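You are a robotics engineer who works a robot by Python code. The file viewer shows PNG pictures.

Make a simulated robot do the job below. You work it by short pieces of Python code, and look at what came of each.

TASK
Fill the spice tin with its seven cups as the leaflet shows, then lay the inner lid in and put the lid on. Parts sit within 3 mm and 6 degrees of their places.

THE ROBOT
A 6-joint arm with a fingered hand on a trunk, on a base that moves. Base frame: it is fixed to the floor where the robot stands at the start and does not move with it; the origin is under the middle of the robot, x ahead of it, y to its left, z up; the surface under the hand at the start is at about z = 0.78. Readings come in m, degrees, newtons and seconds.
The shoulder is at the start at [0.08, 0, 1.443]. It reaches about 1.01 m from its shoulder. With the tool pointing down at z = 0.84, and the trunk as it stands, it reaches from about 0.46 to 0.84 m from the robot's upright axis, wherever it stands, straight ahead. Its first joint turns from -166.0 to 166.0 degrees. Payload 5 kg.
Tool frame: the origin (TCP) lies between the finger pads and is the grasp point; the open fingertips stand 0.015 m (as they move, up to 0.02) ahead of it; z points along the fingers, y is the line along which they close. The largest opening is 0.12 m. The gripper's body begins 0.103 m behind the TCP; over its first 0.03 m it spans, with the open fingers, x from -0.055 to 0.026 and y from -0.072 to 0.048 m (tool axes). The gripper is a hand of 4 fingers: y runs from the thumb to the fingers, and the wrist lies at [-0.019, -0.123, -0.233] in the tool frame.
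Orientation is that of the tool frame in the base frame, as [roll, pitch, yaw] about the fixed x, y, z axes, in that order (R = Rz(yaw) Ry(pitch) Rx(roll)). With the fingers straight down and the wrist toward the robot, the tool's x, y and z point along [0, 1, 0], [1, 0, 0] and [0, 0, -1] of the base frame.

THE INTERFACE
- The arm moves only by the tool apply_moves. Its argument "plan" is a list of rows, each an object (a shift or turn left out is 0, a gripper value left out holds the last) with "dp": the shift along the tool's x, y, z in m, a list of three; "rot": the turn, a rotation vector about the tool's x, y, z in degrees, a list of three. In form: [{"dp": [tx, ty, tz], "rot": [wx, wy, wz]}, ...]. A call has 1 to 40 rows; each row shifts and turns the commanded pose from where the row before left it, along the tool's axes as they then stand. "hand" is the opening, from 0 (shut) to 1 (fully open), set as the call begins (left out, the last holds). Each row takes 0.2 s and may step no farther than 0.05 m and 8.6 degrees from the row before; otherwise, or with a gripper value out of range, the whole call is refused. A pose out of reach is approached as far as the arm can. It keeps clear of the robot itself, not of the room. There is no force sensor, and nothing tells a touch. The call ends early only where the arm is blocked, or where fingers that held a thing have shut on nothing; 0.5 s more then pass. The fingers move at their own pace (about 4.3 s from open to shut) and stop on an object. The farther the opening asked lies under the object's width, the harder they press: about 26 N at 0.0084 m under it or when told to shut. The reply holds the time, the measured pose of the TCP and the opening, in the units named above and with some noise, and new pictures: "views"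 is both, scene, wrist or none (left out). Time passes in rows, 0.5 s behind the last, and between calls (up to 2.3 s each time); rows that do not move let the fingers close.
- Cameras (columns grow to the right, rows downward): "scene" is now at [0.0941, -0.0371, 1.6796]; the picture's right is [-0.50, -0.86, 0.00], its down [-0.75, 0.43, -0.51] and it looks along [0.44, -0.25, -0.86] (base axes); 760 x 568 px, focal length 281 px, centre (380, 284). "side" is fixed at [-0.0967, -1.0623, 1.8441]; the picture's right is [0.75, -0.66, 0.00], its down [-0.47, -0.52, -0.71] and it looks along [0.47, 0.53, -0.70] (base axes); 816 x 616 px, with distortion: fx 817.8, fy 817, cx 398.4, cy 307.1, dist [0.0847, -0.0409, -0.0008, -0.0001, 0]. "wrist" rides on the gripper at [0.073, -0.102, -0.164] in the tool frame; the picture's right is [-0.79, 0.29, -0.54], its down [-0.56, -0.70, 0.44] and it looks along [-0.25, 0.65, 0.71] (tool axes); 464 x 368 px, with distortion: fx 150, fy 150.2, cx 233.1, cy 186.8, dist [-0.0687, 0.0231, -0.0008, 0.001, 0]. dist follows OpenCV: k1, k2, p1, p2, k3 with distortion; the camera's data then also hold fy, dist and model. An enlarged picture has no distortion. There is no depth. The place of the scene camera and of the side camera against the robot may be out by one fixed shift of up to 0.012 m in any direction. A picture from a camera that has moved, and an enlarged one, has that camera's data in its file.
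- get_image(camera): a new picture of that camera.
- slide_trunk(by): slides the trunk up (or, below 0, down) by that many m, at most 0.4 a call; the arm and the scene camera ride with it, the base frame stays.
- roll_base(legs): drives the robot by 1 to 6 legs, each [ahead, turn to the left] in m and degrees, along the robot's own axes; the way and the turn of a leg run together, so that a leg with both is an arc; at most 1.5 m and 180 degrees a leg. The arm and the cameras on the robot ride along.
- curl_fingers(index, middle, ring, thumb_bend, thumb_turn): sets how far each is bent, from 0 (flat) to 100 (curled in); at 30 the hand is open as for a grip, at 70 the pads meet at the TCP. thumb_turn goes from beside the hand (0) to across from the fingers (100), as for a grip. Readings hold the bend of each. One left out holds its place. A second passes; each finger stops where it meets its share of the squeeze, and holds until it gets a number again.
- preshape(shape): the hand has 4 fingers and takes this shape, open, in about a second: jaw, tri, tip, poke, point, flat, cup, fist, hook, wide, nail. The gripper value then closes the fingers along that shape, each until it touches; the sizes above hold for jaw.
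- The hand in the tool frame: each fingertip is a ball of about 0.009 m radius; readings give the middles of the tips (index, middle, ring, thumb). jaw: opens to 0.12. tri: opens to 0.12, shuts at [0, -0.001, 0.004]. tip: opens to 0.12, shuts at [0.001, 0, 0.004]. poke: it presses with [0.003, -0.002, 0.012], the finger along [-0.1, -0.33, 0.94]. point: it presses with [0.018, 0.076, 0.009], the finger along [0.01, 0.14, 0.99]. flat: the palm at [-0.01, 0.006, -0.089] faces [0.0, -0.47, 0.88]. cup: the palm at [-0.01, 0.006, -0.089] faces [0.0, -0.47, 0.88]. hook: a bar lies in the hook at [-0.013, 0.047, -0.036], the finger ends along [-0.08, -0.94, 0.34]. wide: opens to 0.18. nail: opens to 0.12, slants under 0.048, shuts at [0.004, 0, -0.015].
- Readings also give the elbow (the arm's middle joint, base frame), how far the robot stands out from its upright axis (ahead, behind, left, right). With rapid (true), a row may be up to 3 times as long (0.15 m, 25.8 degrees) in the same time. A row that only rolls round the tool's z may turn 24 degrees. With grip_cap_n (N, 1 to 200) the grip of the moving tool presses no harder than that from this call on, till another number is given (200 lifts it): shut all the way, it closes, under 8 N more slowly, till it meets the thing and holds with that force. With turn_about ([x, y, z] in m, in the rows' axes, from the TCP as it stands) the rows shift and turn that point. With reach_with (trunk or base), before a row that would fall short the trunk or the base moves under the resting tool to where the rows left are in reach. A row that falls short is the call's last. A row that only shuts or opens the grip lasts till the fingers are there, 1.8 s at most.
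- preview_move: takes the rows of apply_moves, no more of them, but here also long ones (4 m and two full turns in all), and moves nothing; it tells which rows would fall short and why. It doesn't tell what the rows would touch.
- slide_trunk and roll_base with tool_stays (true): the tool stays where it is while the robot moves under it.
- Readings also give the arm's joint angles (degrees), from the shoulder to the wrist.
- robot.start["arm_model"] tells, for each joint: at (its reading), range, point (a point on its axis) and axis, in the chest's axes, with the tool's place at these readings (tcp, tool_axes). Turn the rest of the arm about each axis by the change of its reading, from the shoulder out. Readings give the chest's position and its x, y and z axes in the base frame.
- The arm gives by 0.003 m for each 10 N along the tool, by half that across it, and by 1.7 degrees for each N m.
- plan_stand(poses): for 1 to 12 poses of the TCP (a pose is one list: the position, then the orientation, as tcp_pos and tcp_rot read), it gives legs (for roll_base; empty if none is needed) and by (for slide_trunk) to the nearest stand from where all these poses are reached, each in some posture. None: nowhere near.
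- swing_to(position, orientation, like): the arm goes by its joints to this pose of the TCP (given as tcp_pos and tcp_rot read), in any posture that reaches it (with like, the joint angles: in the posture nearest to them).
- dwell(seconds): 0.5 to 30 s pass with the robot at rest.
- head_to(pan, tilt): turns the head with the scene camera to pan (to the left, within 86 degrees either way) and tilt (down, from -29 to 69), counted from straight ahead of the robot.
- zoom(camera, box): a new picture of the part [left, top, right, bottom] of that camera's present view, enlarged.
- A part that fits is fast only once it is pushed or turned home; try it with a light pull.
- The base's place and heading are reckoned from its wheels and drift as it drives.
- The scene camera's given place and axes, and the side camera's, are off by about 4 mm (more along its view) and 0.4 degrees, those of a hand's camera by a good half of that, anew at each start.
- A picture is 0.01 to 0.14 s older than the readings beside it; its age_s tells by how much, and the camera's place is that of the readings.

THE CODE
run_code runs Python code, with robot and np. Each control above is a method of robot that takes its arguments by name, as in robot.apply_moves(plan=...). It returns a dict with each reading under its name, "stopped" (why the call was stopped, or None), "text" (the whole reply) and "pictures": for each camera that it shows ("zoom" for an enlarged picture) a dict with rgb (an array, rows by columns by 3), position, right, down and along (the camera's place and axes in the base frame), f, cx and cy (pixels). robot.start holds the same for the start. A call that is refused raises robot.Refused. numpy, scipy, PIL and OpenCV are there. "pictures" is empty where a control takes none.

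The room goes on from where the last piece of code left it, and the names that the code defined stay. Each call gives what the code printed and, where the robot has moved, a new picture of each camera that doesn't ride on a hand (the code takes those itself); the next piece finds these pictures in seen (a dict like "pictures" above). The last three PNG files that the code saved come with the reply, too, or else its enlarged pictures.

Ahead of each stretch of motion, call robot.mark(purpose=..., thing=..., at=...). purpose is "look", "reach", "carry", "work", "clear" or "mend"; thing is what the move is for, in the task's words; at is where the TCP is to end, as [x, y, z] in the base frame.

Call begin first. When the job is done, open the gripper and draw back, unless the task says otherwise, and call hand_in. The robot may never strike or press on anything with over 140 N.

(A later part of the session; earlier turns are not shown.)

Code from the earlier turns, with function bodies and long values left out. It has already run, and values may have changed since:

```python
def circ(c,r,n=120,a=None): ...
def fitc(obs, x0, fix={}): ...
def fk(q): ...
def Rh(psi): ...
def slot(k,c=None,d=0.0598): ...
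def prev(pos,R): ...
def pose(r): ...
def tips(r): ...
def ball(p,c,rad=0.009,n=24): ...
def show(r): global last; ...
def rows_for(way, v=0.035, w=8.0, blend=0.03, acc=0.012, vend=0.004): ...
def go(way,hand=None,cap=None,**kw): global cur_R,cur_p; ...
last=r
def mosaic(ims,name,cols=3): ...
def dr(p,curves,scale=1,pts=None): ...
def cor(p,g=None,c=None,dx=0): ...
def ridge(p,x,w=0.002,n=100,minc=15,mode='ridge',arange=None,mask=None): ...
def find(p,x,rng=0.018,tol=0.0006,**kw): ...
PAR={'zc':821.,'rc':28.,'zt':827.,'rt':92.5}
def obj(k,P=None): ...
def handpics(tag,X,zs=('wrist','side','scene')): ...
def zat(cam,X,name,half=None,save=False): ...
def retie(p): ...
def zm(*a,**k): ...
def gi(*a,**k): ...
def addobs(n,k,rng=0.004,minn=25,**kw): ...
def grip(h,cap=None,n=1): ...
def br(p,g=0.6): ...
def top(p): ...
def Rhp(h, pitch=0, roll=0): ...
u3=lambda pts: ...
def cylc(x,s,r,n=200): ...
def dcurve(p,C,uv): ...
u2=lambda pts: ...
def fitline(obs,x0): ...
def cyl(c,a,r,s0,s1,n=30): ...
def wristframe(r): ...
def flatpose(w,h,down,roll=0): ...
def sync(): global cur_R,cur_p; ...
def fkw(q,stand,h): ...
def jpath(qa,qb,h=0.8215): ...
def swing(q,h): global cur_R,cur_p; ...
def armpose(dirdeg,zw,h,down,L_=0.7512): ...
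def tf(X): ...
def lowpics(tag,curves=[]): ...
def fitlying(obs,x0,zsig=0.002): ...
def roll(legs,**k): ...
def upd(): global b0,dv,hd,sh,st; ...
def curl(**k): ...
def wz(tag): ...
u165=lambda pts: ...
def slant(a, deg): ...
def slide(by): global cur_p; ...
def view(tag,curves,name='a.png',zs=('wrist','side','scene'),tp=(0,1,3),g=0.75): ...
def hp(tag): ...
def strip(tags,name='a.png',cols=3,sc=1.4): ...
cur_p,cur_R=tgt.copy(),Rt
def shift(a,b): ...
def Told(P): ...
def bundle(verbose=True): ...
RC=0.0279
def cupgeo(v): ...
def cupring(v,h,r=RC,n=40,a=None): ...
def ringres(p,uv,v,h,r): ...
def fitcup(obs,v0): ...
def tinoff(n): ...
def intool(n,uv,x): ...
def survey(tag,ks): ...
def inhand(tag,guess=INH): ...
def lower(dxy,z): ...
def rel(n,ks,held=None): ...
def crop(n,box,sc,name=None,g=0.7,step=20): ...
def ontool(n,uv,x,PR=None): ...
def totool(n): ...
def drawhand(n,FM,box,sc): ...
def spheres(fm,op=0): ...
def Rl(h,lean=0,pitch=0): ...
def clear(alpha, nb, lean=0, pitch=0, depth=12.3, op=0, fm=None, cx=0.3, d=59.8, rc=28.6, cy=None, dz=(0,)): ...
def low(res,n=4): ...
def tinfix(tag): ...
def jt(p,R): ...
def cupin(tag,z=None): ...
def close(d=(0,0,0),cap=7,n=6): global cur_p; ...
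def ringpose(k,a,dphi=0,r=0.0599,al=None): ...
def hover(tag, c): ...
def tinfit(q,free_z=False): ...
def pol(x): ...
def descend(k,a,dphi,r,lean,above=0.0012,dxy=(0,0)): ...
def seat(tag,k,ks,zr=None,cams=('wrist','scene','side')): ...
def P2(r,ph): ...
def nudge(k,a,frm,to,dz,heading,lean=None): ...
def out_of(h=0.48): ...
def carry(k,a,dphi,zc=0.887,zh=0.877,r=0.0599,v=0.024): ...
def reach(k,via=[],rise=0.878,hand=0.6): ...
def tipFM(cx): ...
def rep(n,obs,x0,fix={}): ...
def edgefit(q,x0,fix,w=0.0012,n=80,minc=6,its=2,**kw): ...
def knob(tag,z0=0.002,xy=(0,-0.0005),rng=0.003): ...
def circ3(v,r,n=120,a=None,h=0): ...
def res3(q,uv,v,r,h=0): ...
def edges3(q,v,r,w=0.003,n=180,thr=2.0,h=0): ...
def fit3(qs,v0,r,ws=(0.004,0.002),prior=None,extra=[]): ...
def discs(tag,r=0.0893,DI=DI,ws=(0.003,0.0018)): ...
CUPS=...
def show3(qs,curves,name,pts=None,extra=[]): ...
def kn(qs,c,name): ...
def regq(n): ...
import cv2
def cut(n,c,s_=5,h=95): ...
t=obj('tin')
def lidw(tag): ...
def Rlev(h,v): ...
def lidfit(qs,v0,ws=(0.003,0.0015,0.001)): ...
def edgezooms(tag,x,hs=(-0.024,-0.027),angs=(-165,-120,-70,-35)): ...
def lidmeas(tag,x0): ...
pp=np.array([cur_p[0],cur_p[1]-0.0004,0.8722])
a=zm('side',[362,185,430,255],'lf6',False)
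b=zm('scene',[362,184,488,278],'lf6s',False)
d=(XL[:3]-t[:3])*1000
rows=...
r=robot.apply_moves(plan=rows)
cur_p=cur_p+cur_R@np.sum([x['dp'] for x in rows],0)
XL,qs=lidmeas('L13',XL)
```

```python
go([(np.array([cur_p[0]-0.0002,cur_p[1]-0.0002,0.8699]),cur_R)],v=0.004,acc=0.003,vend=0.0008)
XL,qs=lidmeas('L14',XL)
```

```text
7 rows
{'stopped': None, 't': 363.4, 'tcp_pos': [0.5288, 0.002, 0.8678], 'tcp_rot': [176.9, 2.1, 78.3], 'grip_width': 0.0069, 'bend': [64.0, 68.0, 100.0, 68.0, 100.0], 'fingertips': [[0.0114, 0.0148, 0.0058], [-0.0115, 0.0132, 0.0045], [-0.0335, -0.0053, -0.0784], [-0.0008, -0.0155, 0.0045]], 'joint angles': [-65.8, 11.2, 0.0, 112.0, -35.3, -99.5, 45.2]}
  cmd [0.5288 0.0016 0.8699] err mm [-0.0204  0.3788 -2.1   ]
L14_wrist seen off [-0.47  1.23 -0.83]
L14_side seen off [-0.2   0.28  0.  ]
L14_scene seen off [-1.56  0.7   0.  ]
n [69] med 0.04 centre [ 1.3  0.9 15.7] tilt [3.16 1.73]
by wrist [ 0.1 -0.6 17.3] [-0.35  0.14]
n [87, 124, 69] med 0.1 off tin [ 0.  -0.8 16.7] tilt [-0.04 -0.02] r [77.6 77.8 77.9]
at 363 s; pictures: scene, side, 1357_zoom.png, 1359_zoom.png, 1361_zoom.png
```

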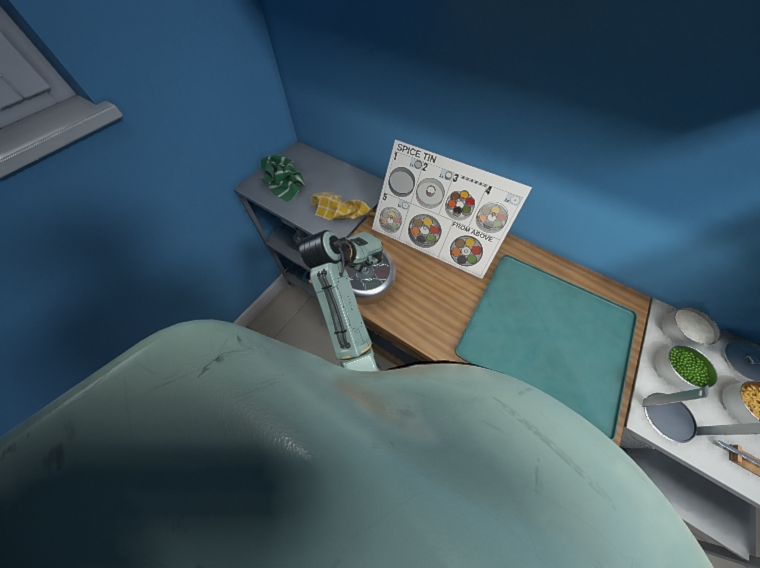

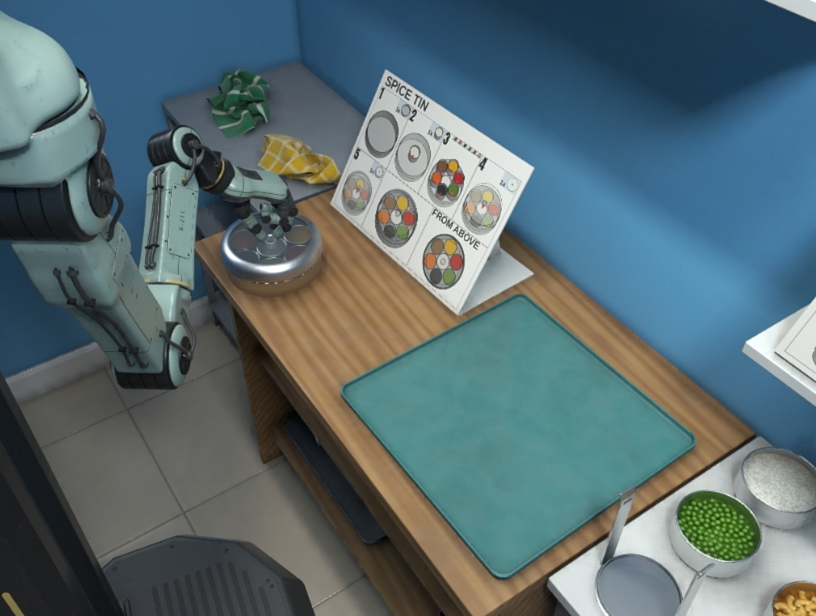

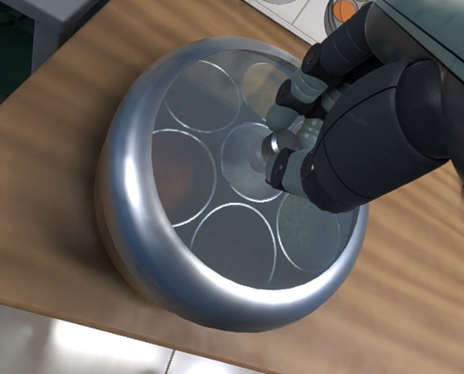

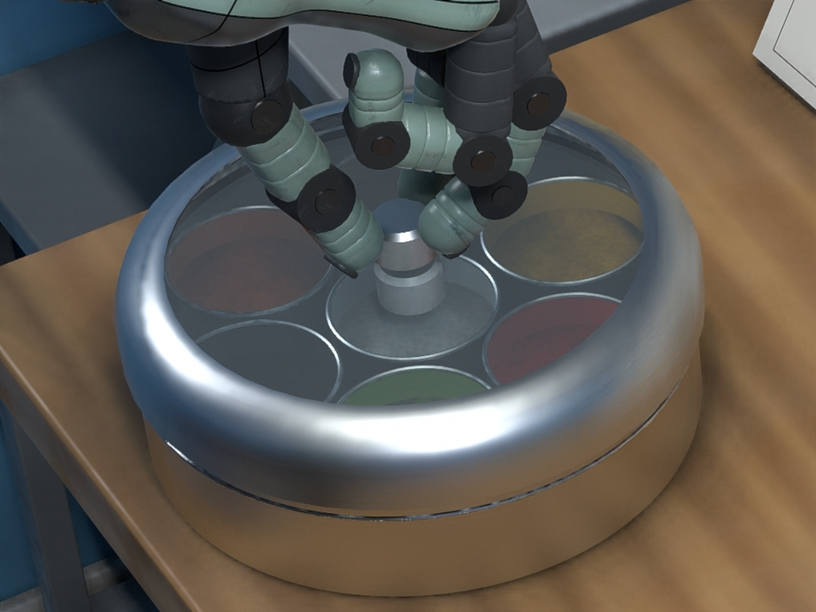

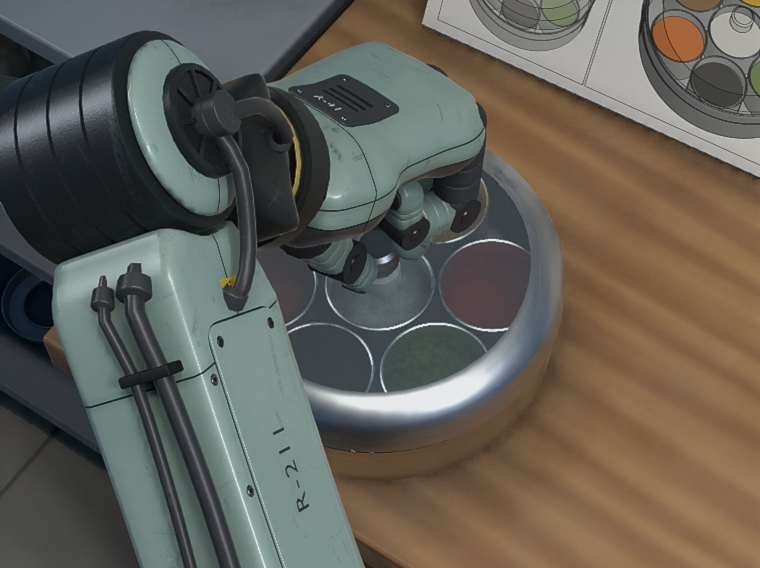

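```python
ps=np.array([cur_p[0],cur_p[1]+0.0003,0.8670])
robot.mark(purpose='carry',thing='lid',at=ps.tolist())
go([(ps,cur_R)],v=0.002,acc=0.003,vend=0.001)
XL,qs=lidmeas('L15',XL)
if XL[2]-t[2]<0.0155:
    pe=np.array([0.53,-0.27,0.98])
    robot.mark(purpose='clear',thing='lid',at=pe.tolist())
    grip(0.36)
    if last['grip_width']>0.032:
        go([(cur_p+[0,0,0.075],cur_R),(pe,Rh(-15))],hand=0.8,v=0.035,acc=0.008,blend=0.035)
        out=survey_=None
        zat('side',np.r_[circ(t,0.105),circ(t+[0,0,0.03,0],0.1),circ(t-[0,0,0.04,0],0.1)],'F_side'); zat('scene',circ(t,0.105),'F_scene')
        qs=[regq('F_side'),regq('F_scene')]
        vw,ob=fit3(qs,XL[:5],0.0778,ws=(0.002,0.0012)); print('lid off tin',((vw[:3]-t[:3])*1000).round(1))
        lf=zm('scene',[365,125,545,290],'lfF',False)
        mosaic([dr(qs[0],[],1.15),dr(qs[1],[],1.25),lf['rgb']],'a.png',2)
```

```text
3 rows
{'stopped': None, 't': 364.3, 'tcp_pos': [0.5276, 0.0035, 0.866], 'tcp_rot': [176.8, 2.1, 78.2], 'grip_width': 0.0069, 'bend': [64.0, 68.0, 100.0, 68.0, 100.0], 'fingertips': [[0.0114, 0.0148, 0.0058], [-0.0115, 0.0132, 0.0045], [-0.0335, -0.0053, -0.0784], [-0.0008, -0.0155, 0.0045]], 'joint angles': [-65.9, 11.1, 0.0, 111.8, -35.3, -99.2, 45.5]}
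  cmd [0.5288 0.0019 0.867 ] err mm [-1.2204  1.5788 -1.    ]
L15_wrist seen off [-1.36  2.01 -0.46]
L15_side seen off [-0.19  0.25  0.  ]
L15_scene seen off [-1.6   0.61  0.  ]
n [68] med 0.05 centre [ 1.3  0.9 15.7] tilt [3.25 1.92]
by wrist [-0.2  0.1 15.2] [-0.17  0.08]
n [90, 119, 63] med 0.08 off tin [-0.2 -0.  14.9] tilt [ 0.05 -0.08] r [77.6 77.8 77.9]
{'stopped': None, 't': 366.9, 'tcp_pos': [0.527, 0.0017, 0.8672], 'tcp_rot': [177.1, 2.1, 78.2], 'grip_width': 0.0422, 'bend': [56.0, 55.0, 95.0, 57.0, 100.0], 'fingertips': [[0.0104, 0.0294, 0.0039], [-0.0119, 0.031, 0.004], [-0.0329, -0.0083, -0.0653], [0.0012, -0.0318, 0.0041]], 'joint angles': [-65.8, 11.1, 0.0, 111.9, -35.0, -99.4, 45.4]}
  cmd [0.5288 0.0019 0.867 ] err mm [-1.8204 -0.2212  0.2   ]
15 rows
{'stopped': None, 't': 370.3, 'tcp_pos': [0.5293, -0.2703, 0.98], 'tcp_rot': [179.8, 0.2, 75.3], 'grip_width': 0.0926, 'bend': [38.0, 38.0, 95.0, 40.0, 99.0], 'fingertips': [[0.0121, 0.0569, 0.0053], [-0.0106, 0.0578, 0.0043], [-0.0329, -0.0083, -0.0653], [-0.0002, -0.058, 0.0028]], 'joint angles': [-25.5, 8.3, 0.0, 142.2, -14.7, -114.7, 11.5]}
  cmd [ 0.53 -0.27  0.98] err mm [-0.7 -0.3  0. ]
F_side seen off [-0.04  0.33  0.  ]
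F_scene seen off [-1.49  0.76  0.  ]
n [103, 87] med 0.15 centre [529.8   1.2 851.5] tilt [0.35 0.16]
lid off tin [-1.2 -0.6 15.8]
at 370 s; pictures: scene, side, a.png
```

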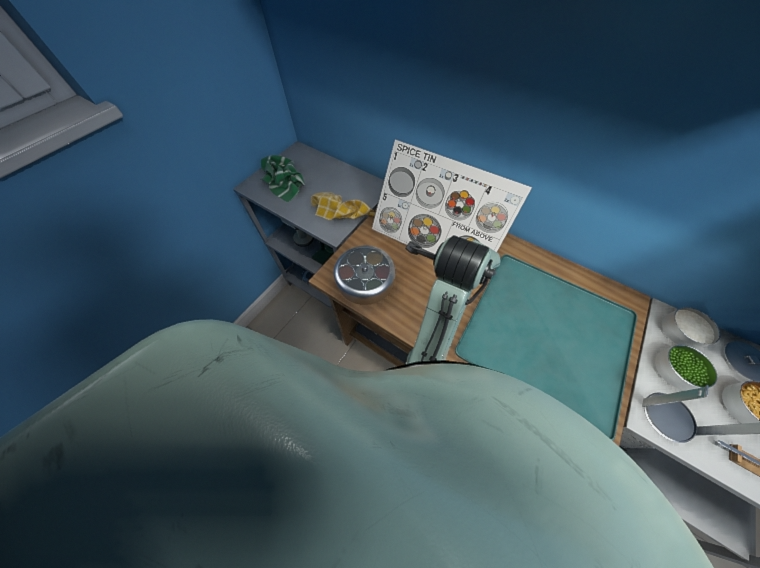

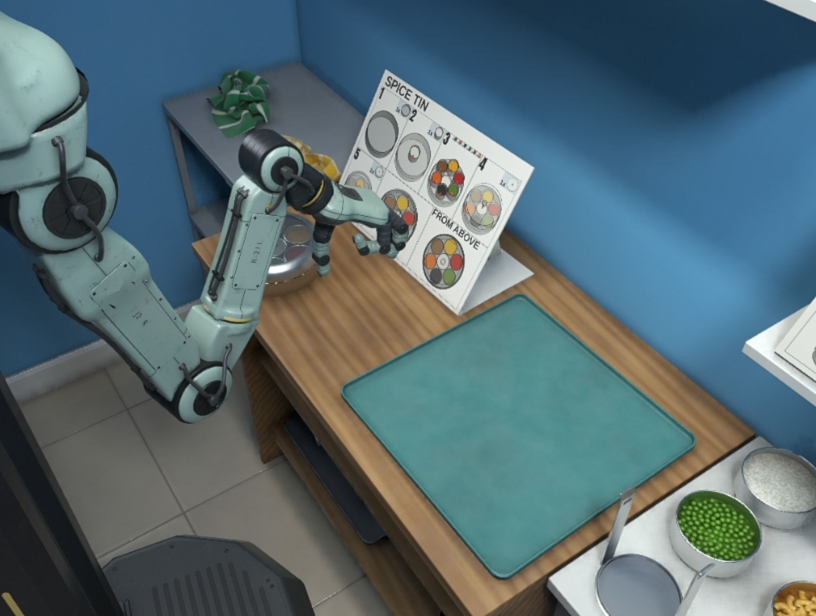

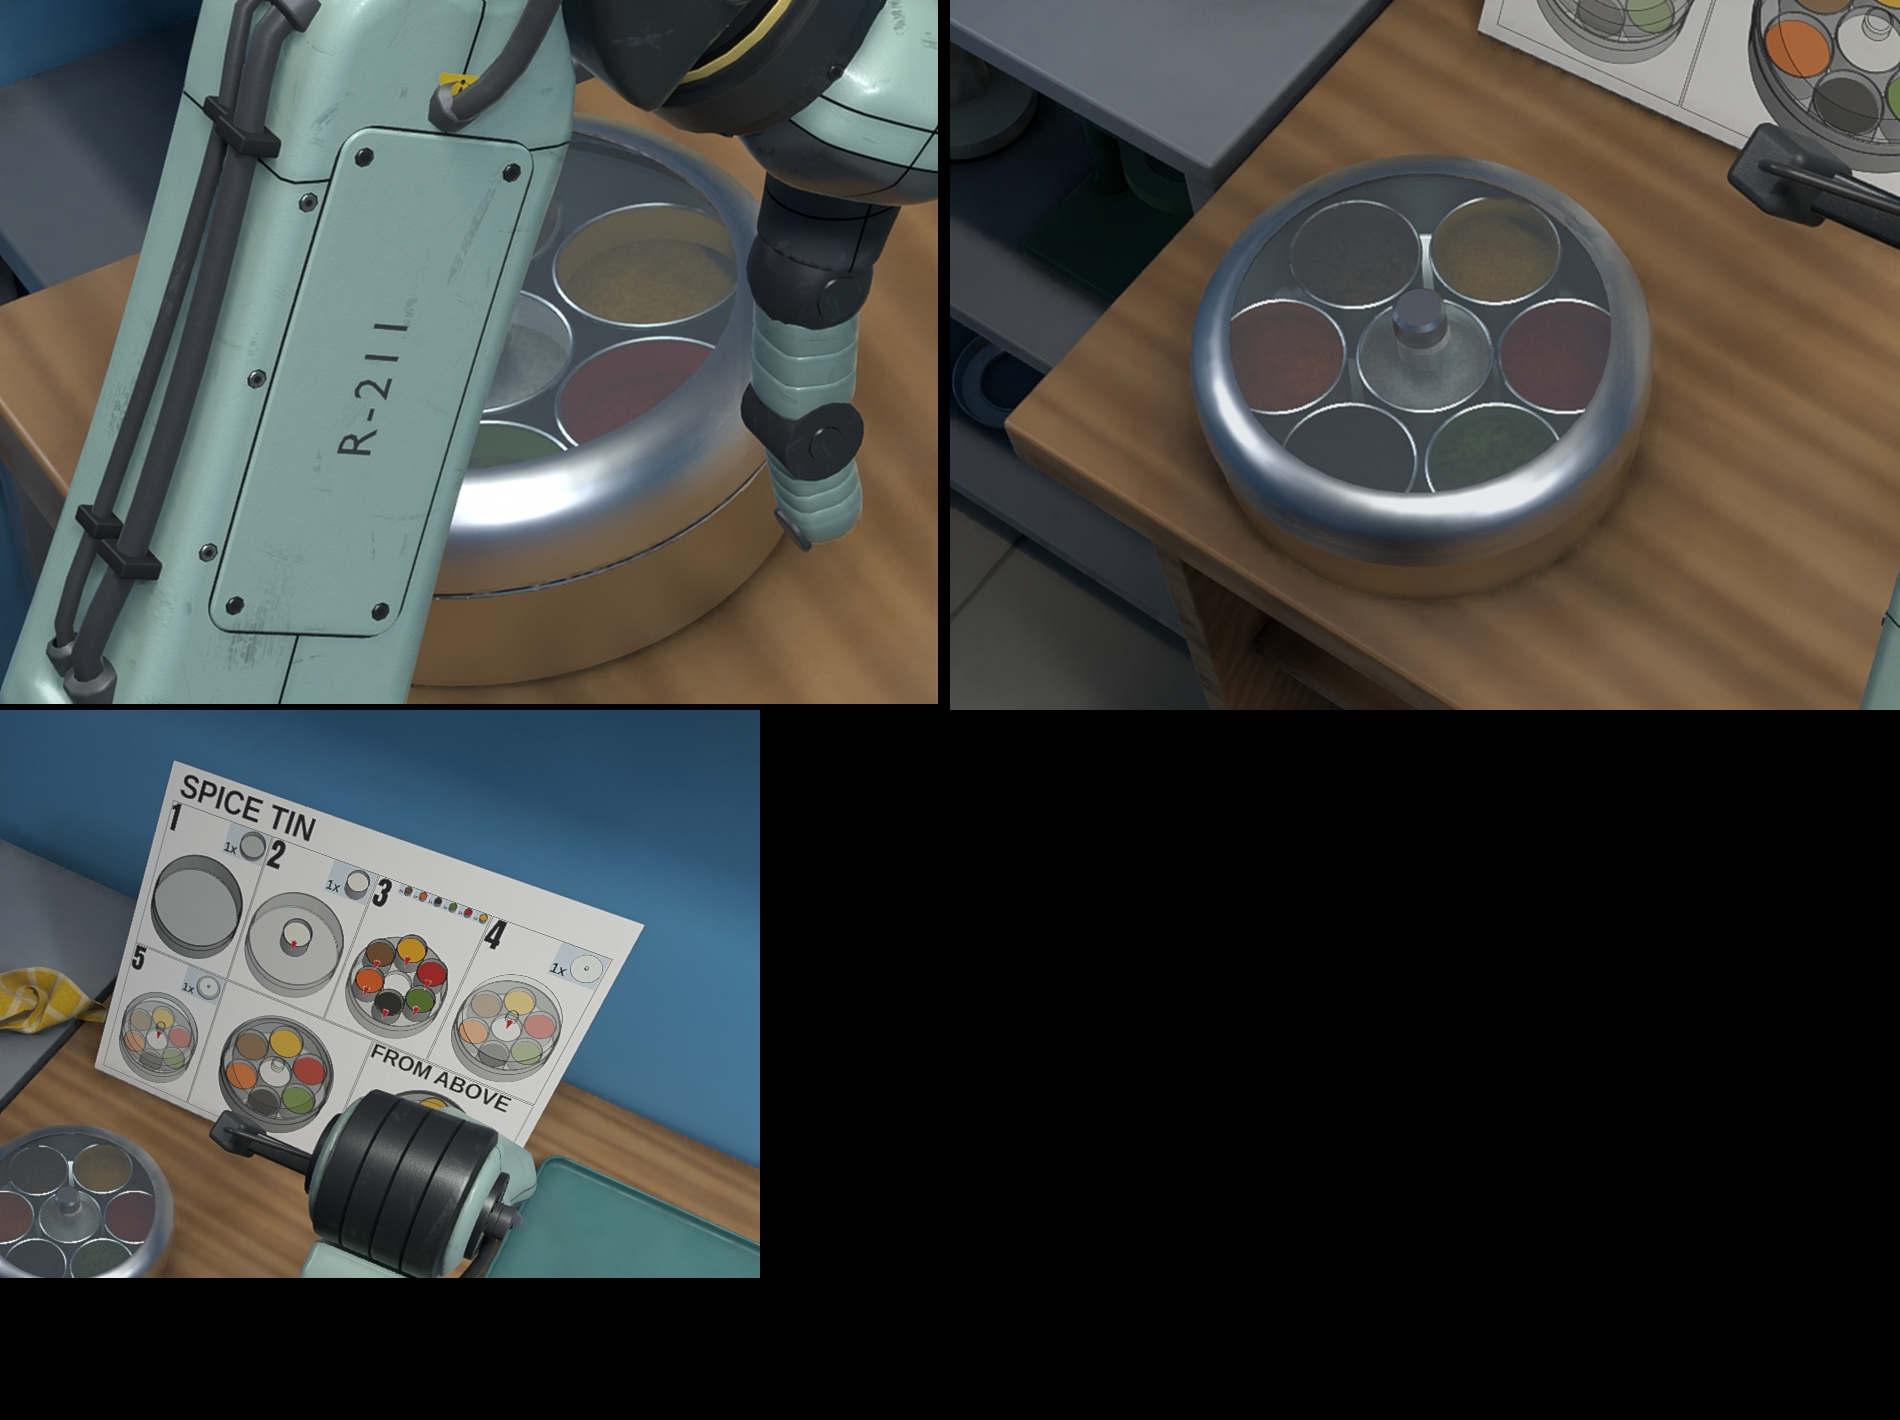

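```python
zat('wrist',np.r_[circ(t+[0,0,0.02,0],0.105),circ(t-[0,0,0.05,0],0.1)],'F_wrist')
qw=regq('F_wrist')
x,ob=lidfit([qw]+qs,XL[:5],ws=(0.002,0.0015))
for q in qs:
    vw,ob=fit3([q],XL[:5],0.0778,ws=(0.002,0.0012),prior=lambda v:np.array([(v[2]-t[2]-0.0149)*2e4])); print(q['cam'],((vw[:3]-t[:3])*1000).round(1))
for k in CUPS:
    s=np.r_[slot(k,t),PAR['zs']/1000,RC]; x,uv=find(qs[1],s,rng=0.0035,w=0.0014,minc=6); x,e=fitc([(qs[1],uv)],x,{2:s[2],3:RC}); d=(x-t)*1000
    print(k,((x-s)*1000)[:2].round(1),'r,phi',round(np.hypot(*d[:2]),1),round(np.degrees(np.arctan2(d[1],d[0])),1),len(uv))
now=robot.get_image(camera='side')['pictures']['side']['rgb']
mosaic([robot.start['pictures']['side']['rgb'],now,dr(qw,[],1.7)],'a.png',2)
```

```text
F_wrist seen off [-1.42  0.31  0.27]
n [1, 96, 127] med 0.1 off tin [-1.4 -0.7 16.2] tilt [0.44 0.11] r [76.5 78.  77.7]
n [107] med 0.24 centre [530.    1.7 850.6] tilt [0.06 0.43]
side [-1.  -0.  14.9]
n [87] med 0.07 centre [530.7   1.7 850.6] tilt [0.16 0.28]
scene [-0.3 -0.1 14.9]
white [ 0.1 -0.6] r,phi 0.6 -81.0 70
green [-0.2 -1.1] r,phi 60.8 -123.1 52
black [-0.3 -0.5] r,phi 60.1 177.5 53
orange [-0.5  0.7] r,phi 60.7 117.6 74
brown [ 0.1 -0.5] r,phi 59.5 57.7 79
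red [-0.7 -0. ] r,phi 59.5 -64.1 65
yellow [0.9 0.9] r,phi 60.6 -2.2 78
at 370 s; pictures: a.png
```

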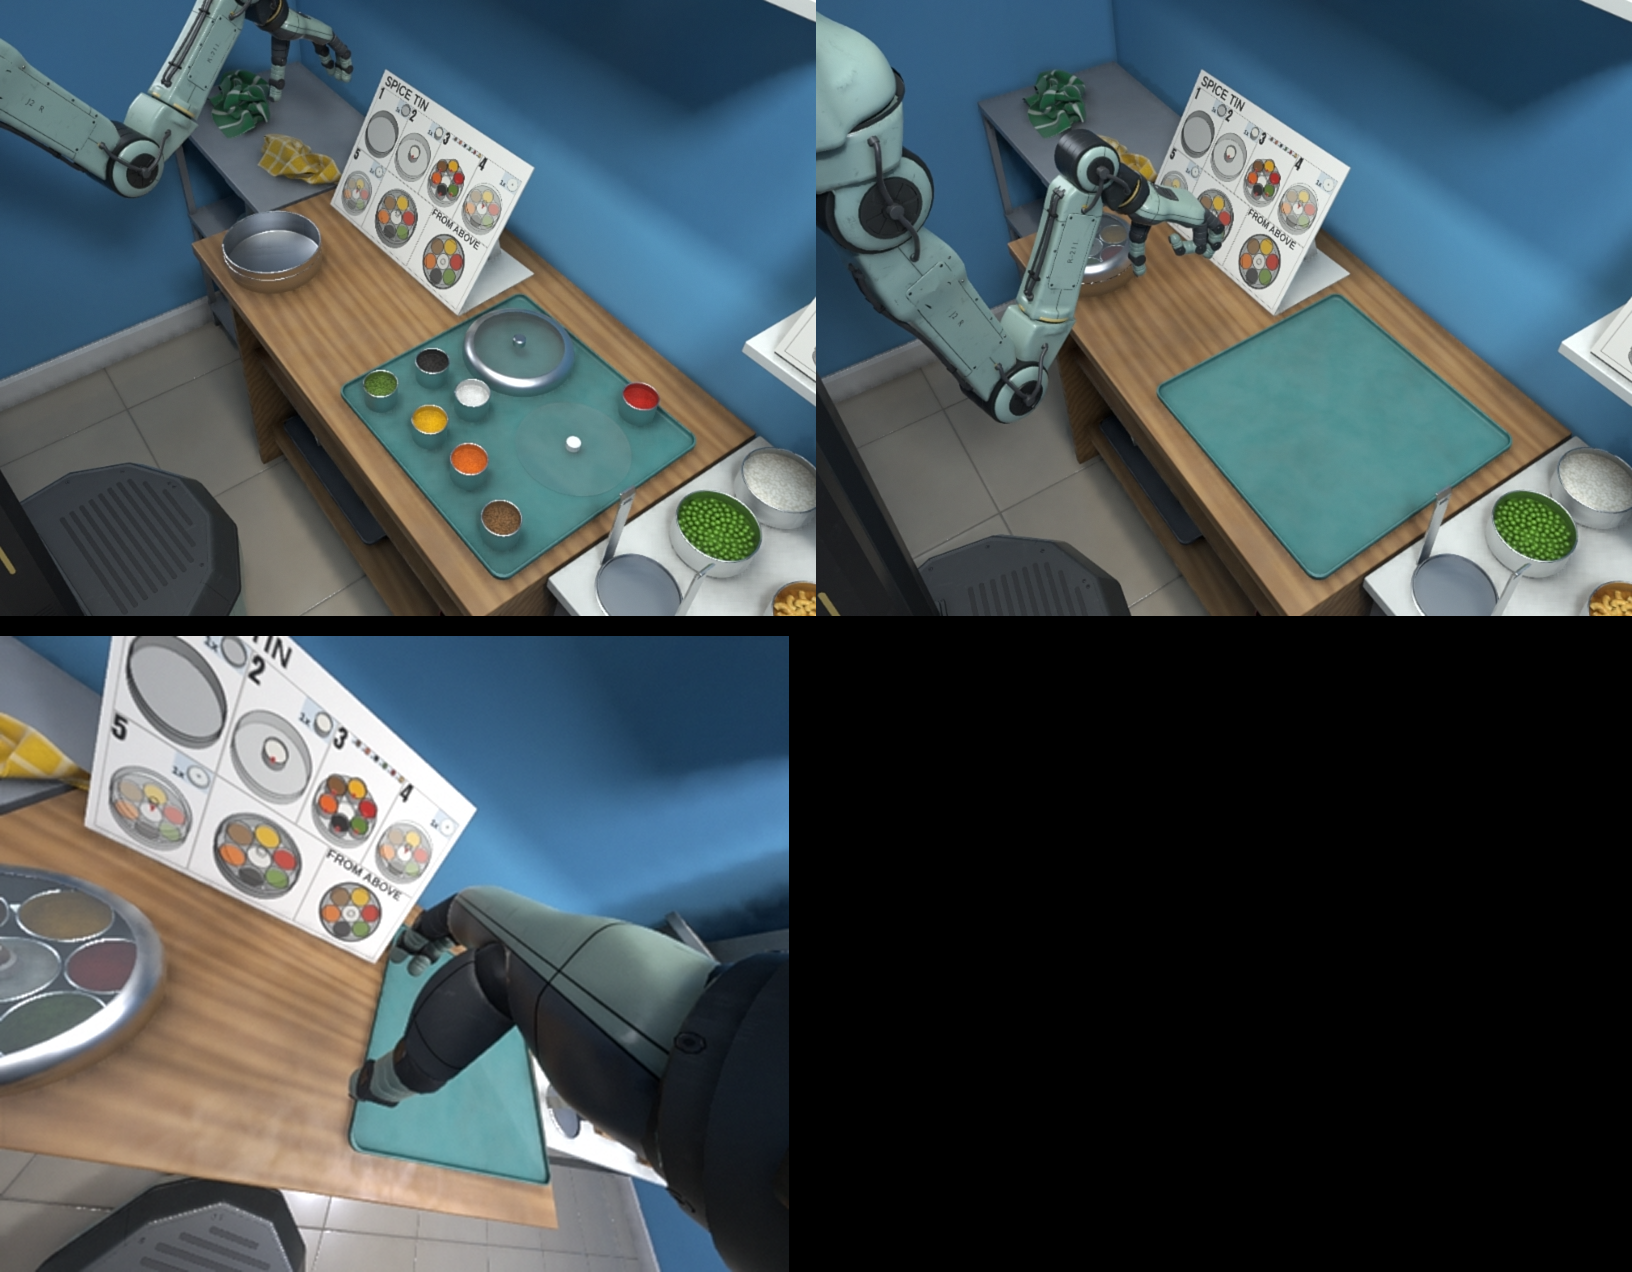

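Request:
hand_in()

```text
Handed in.
```

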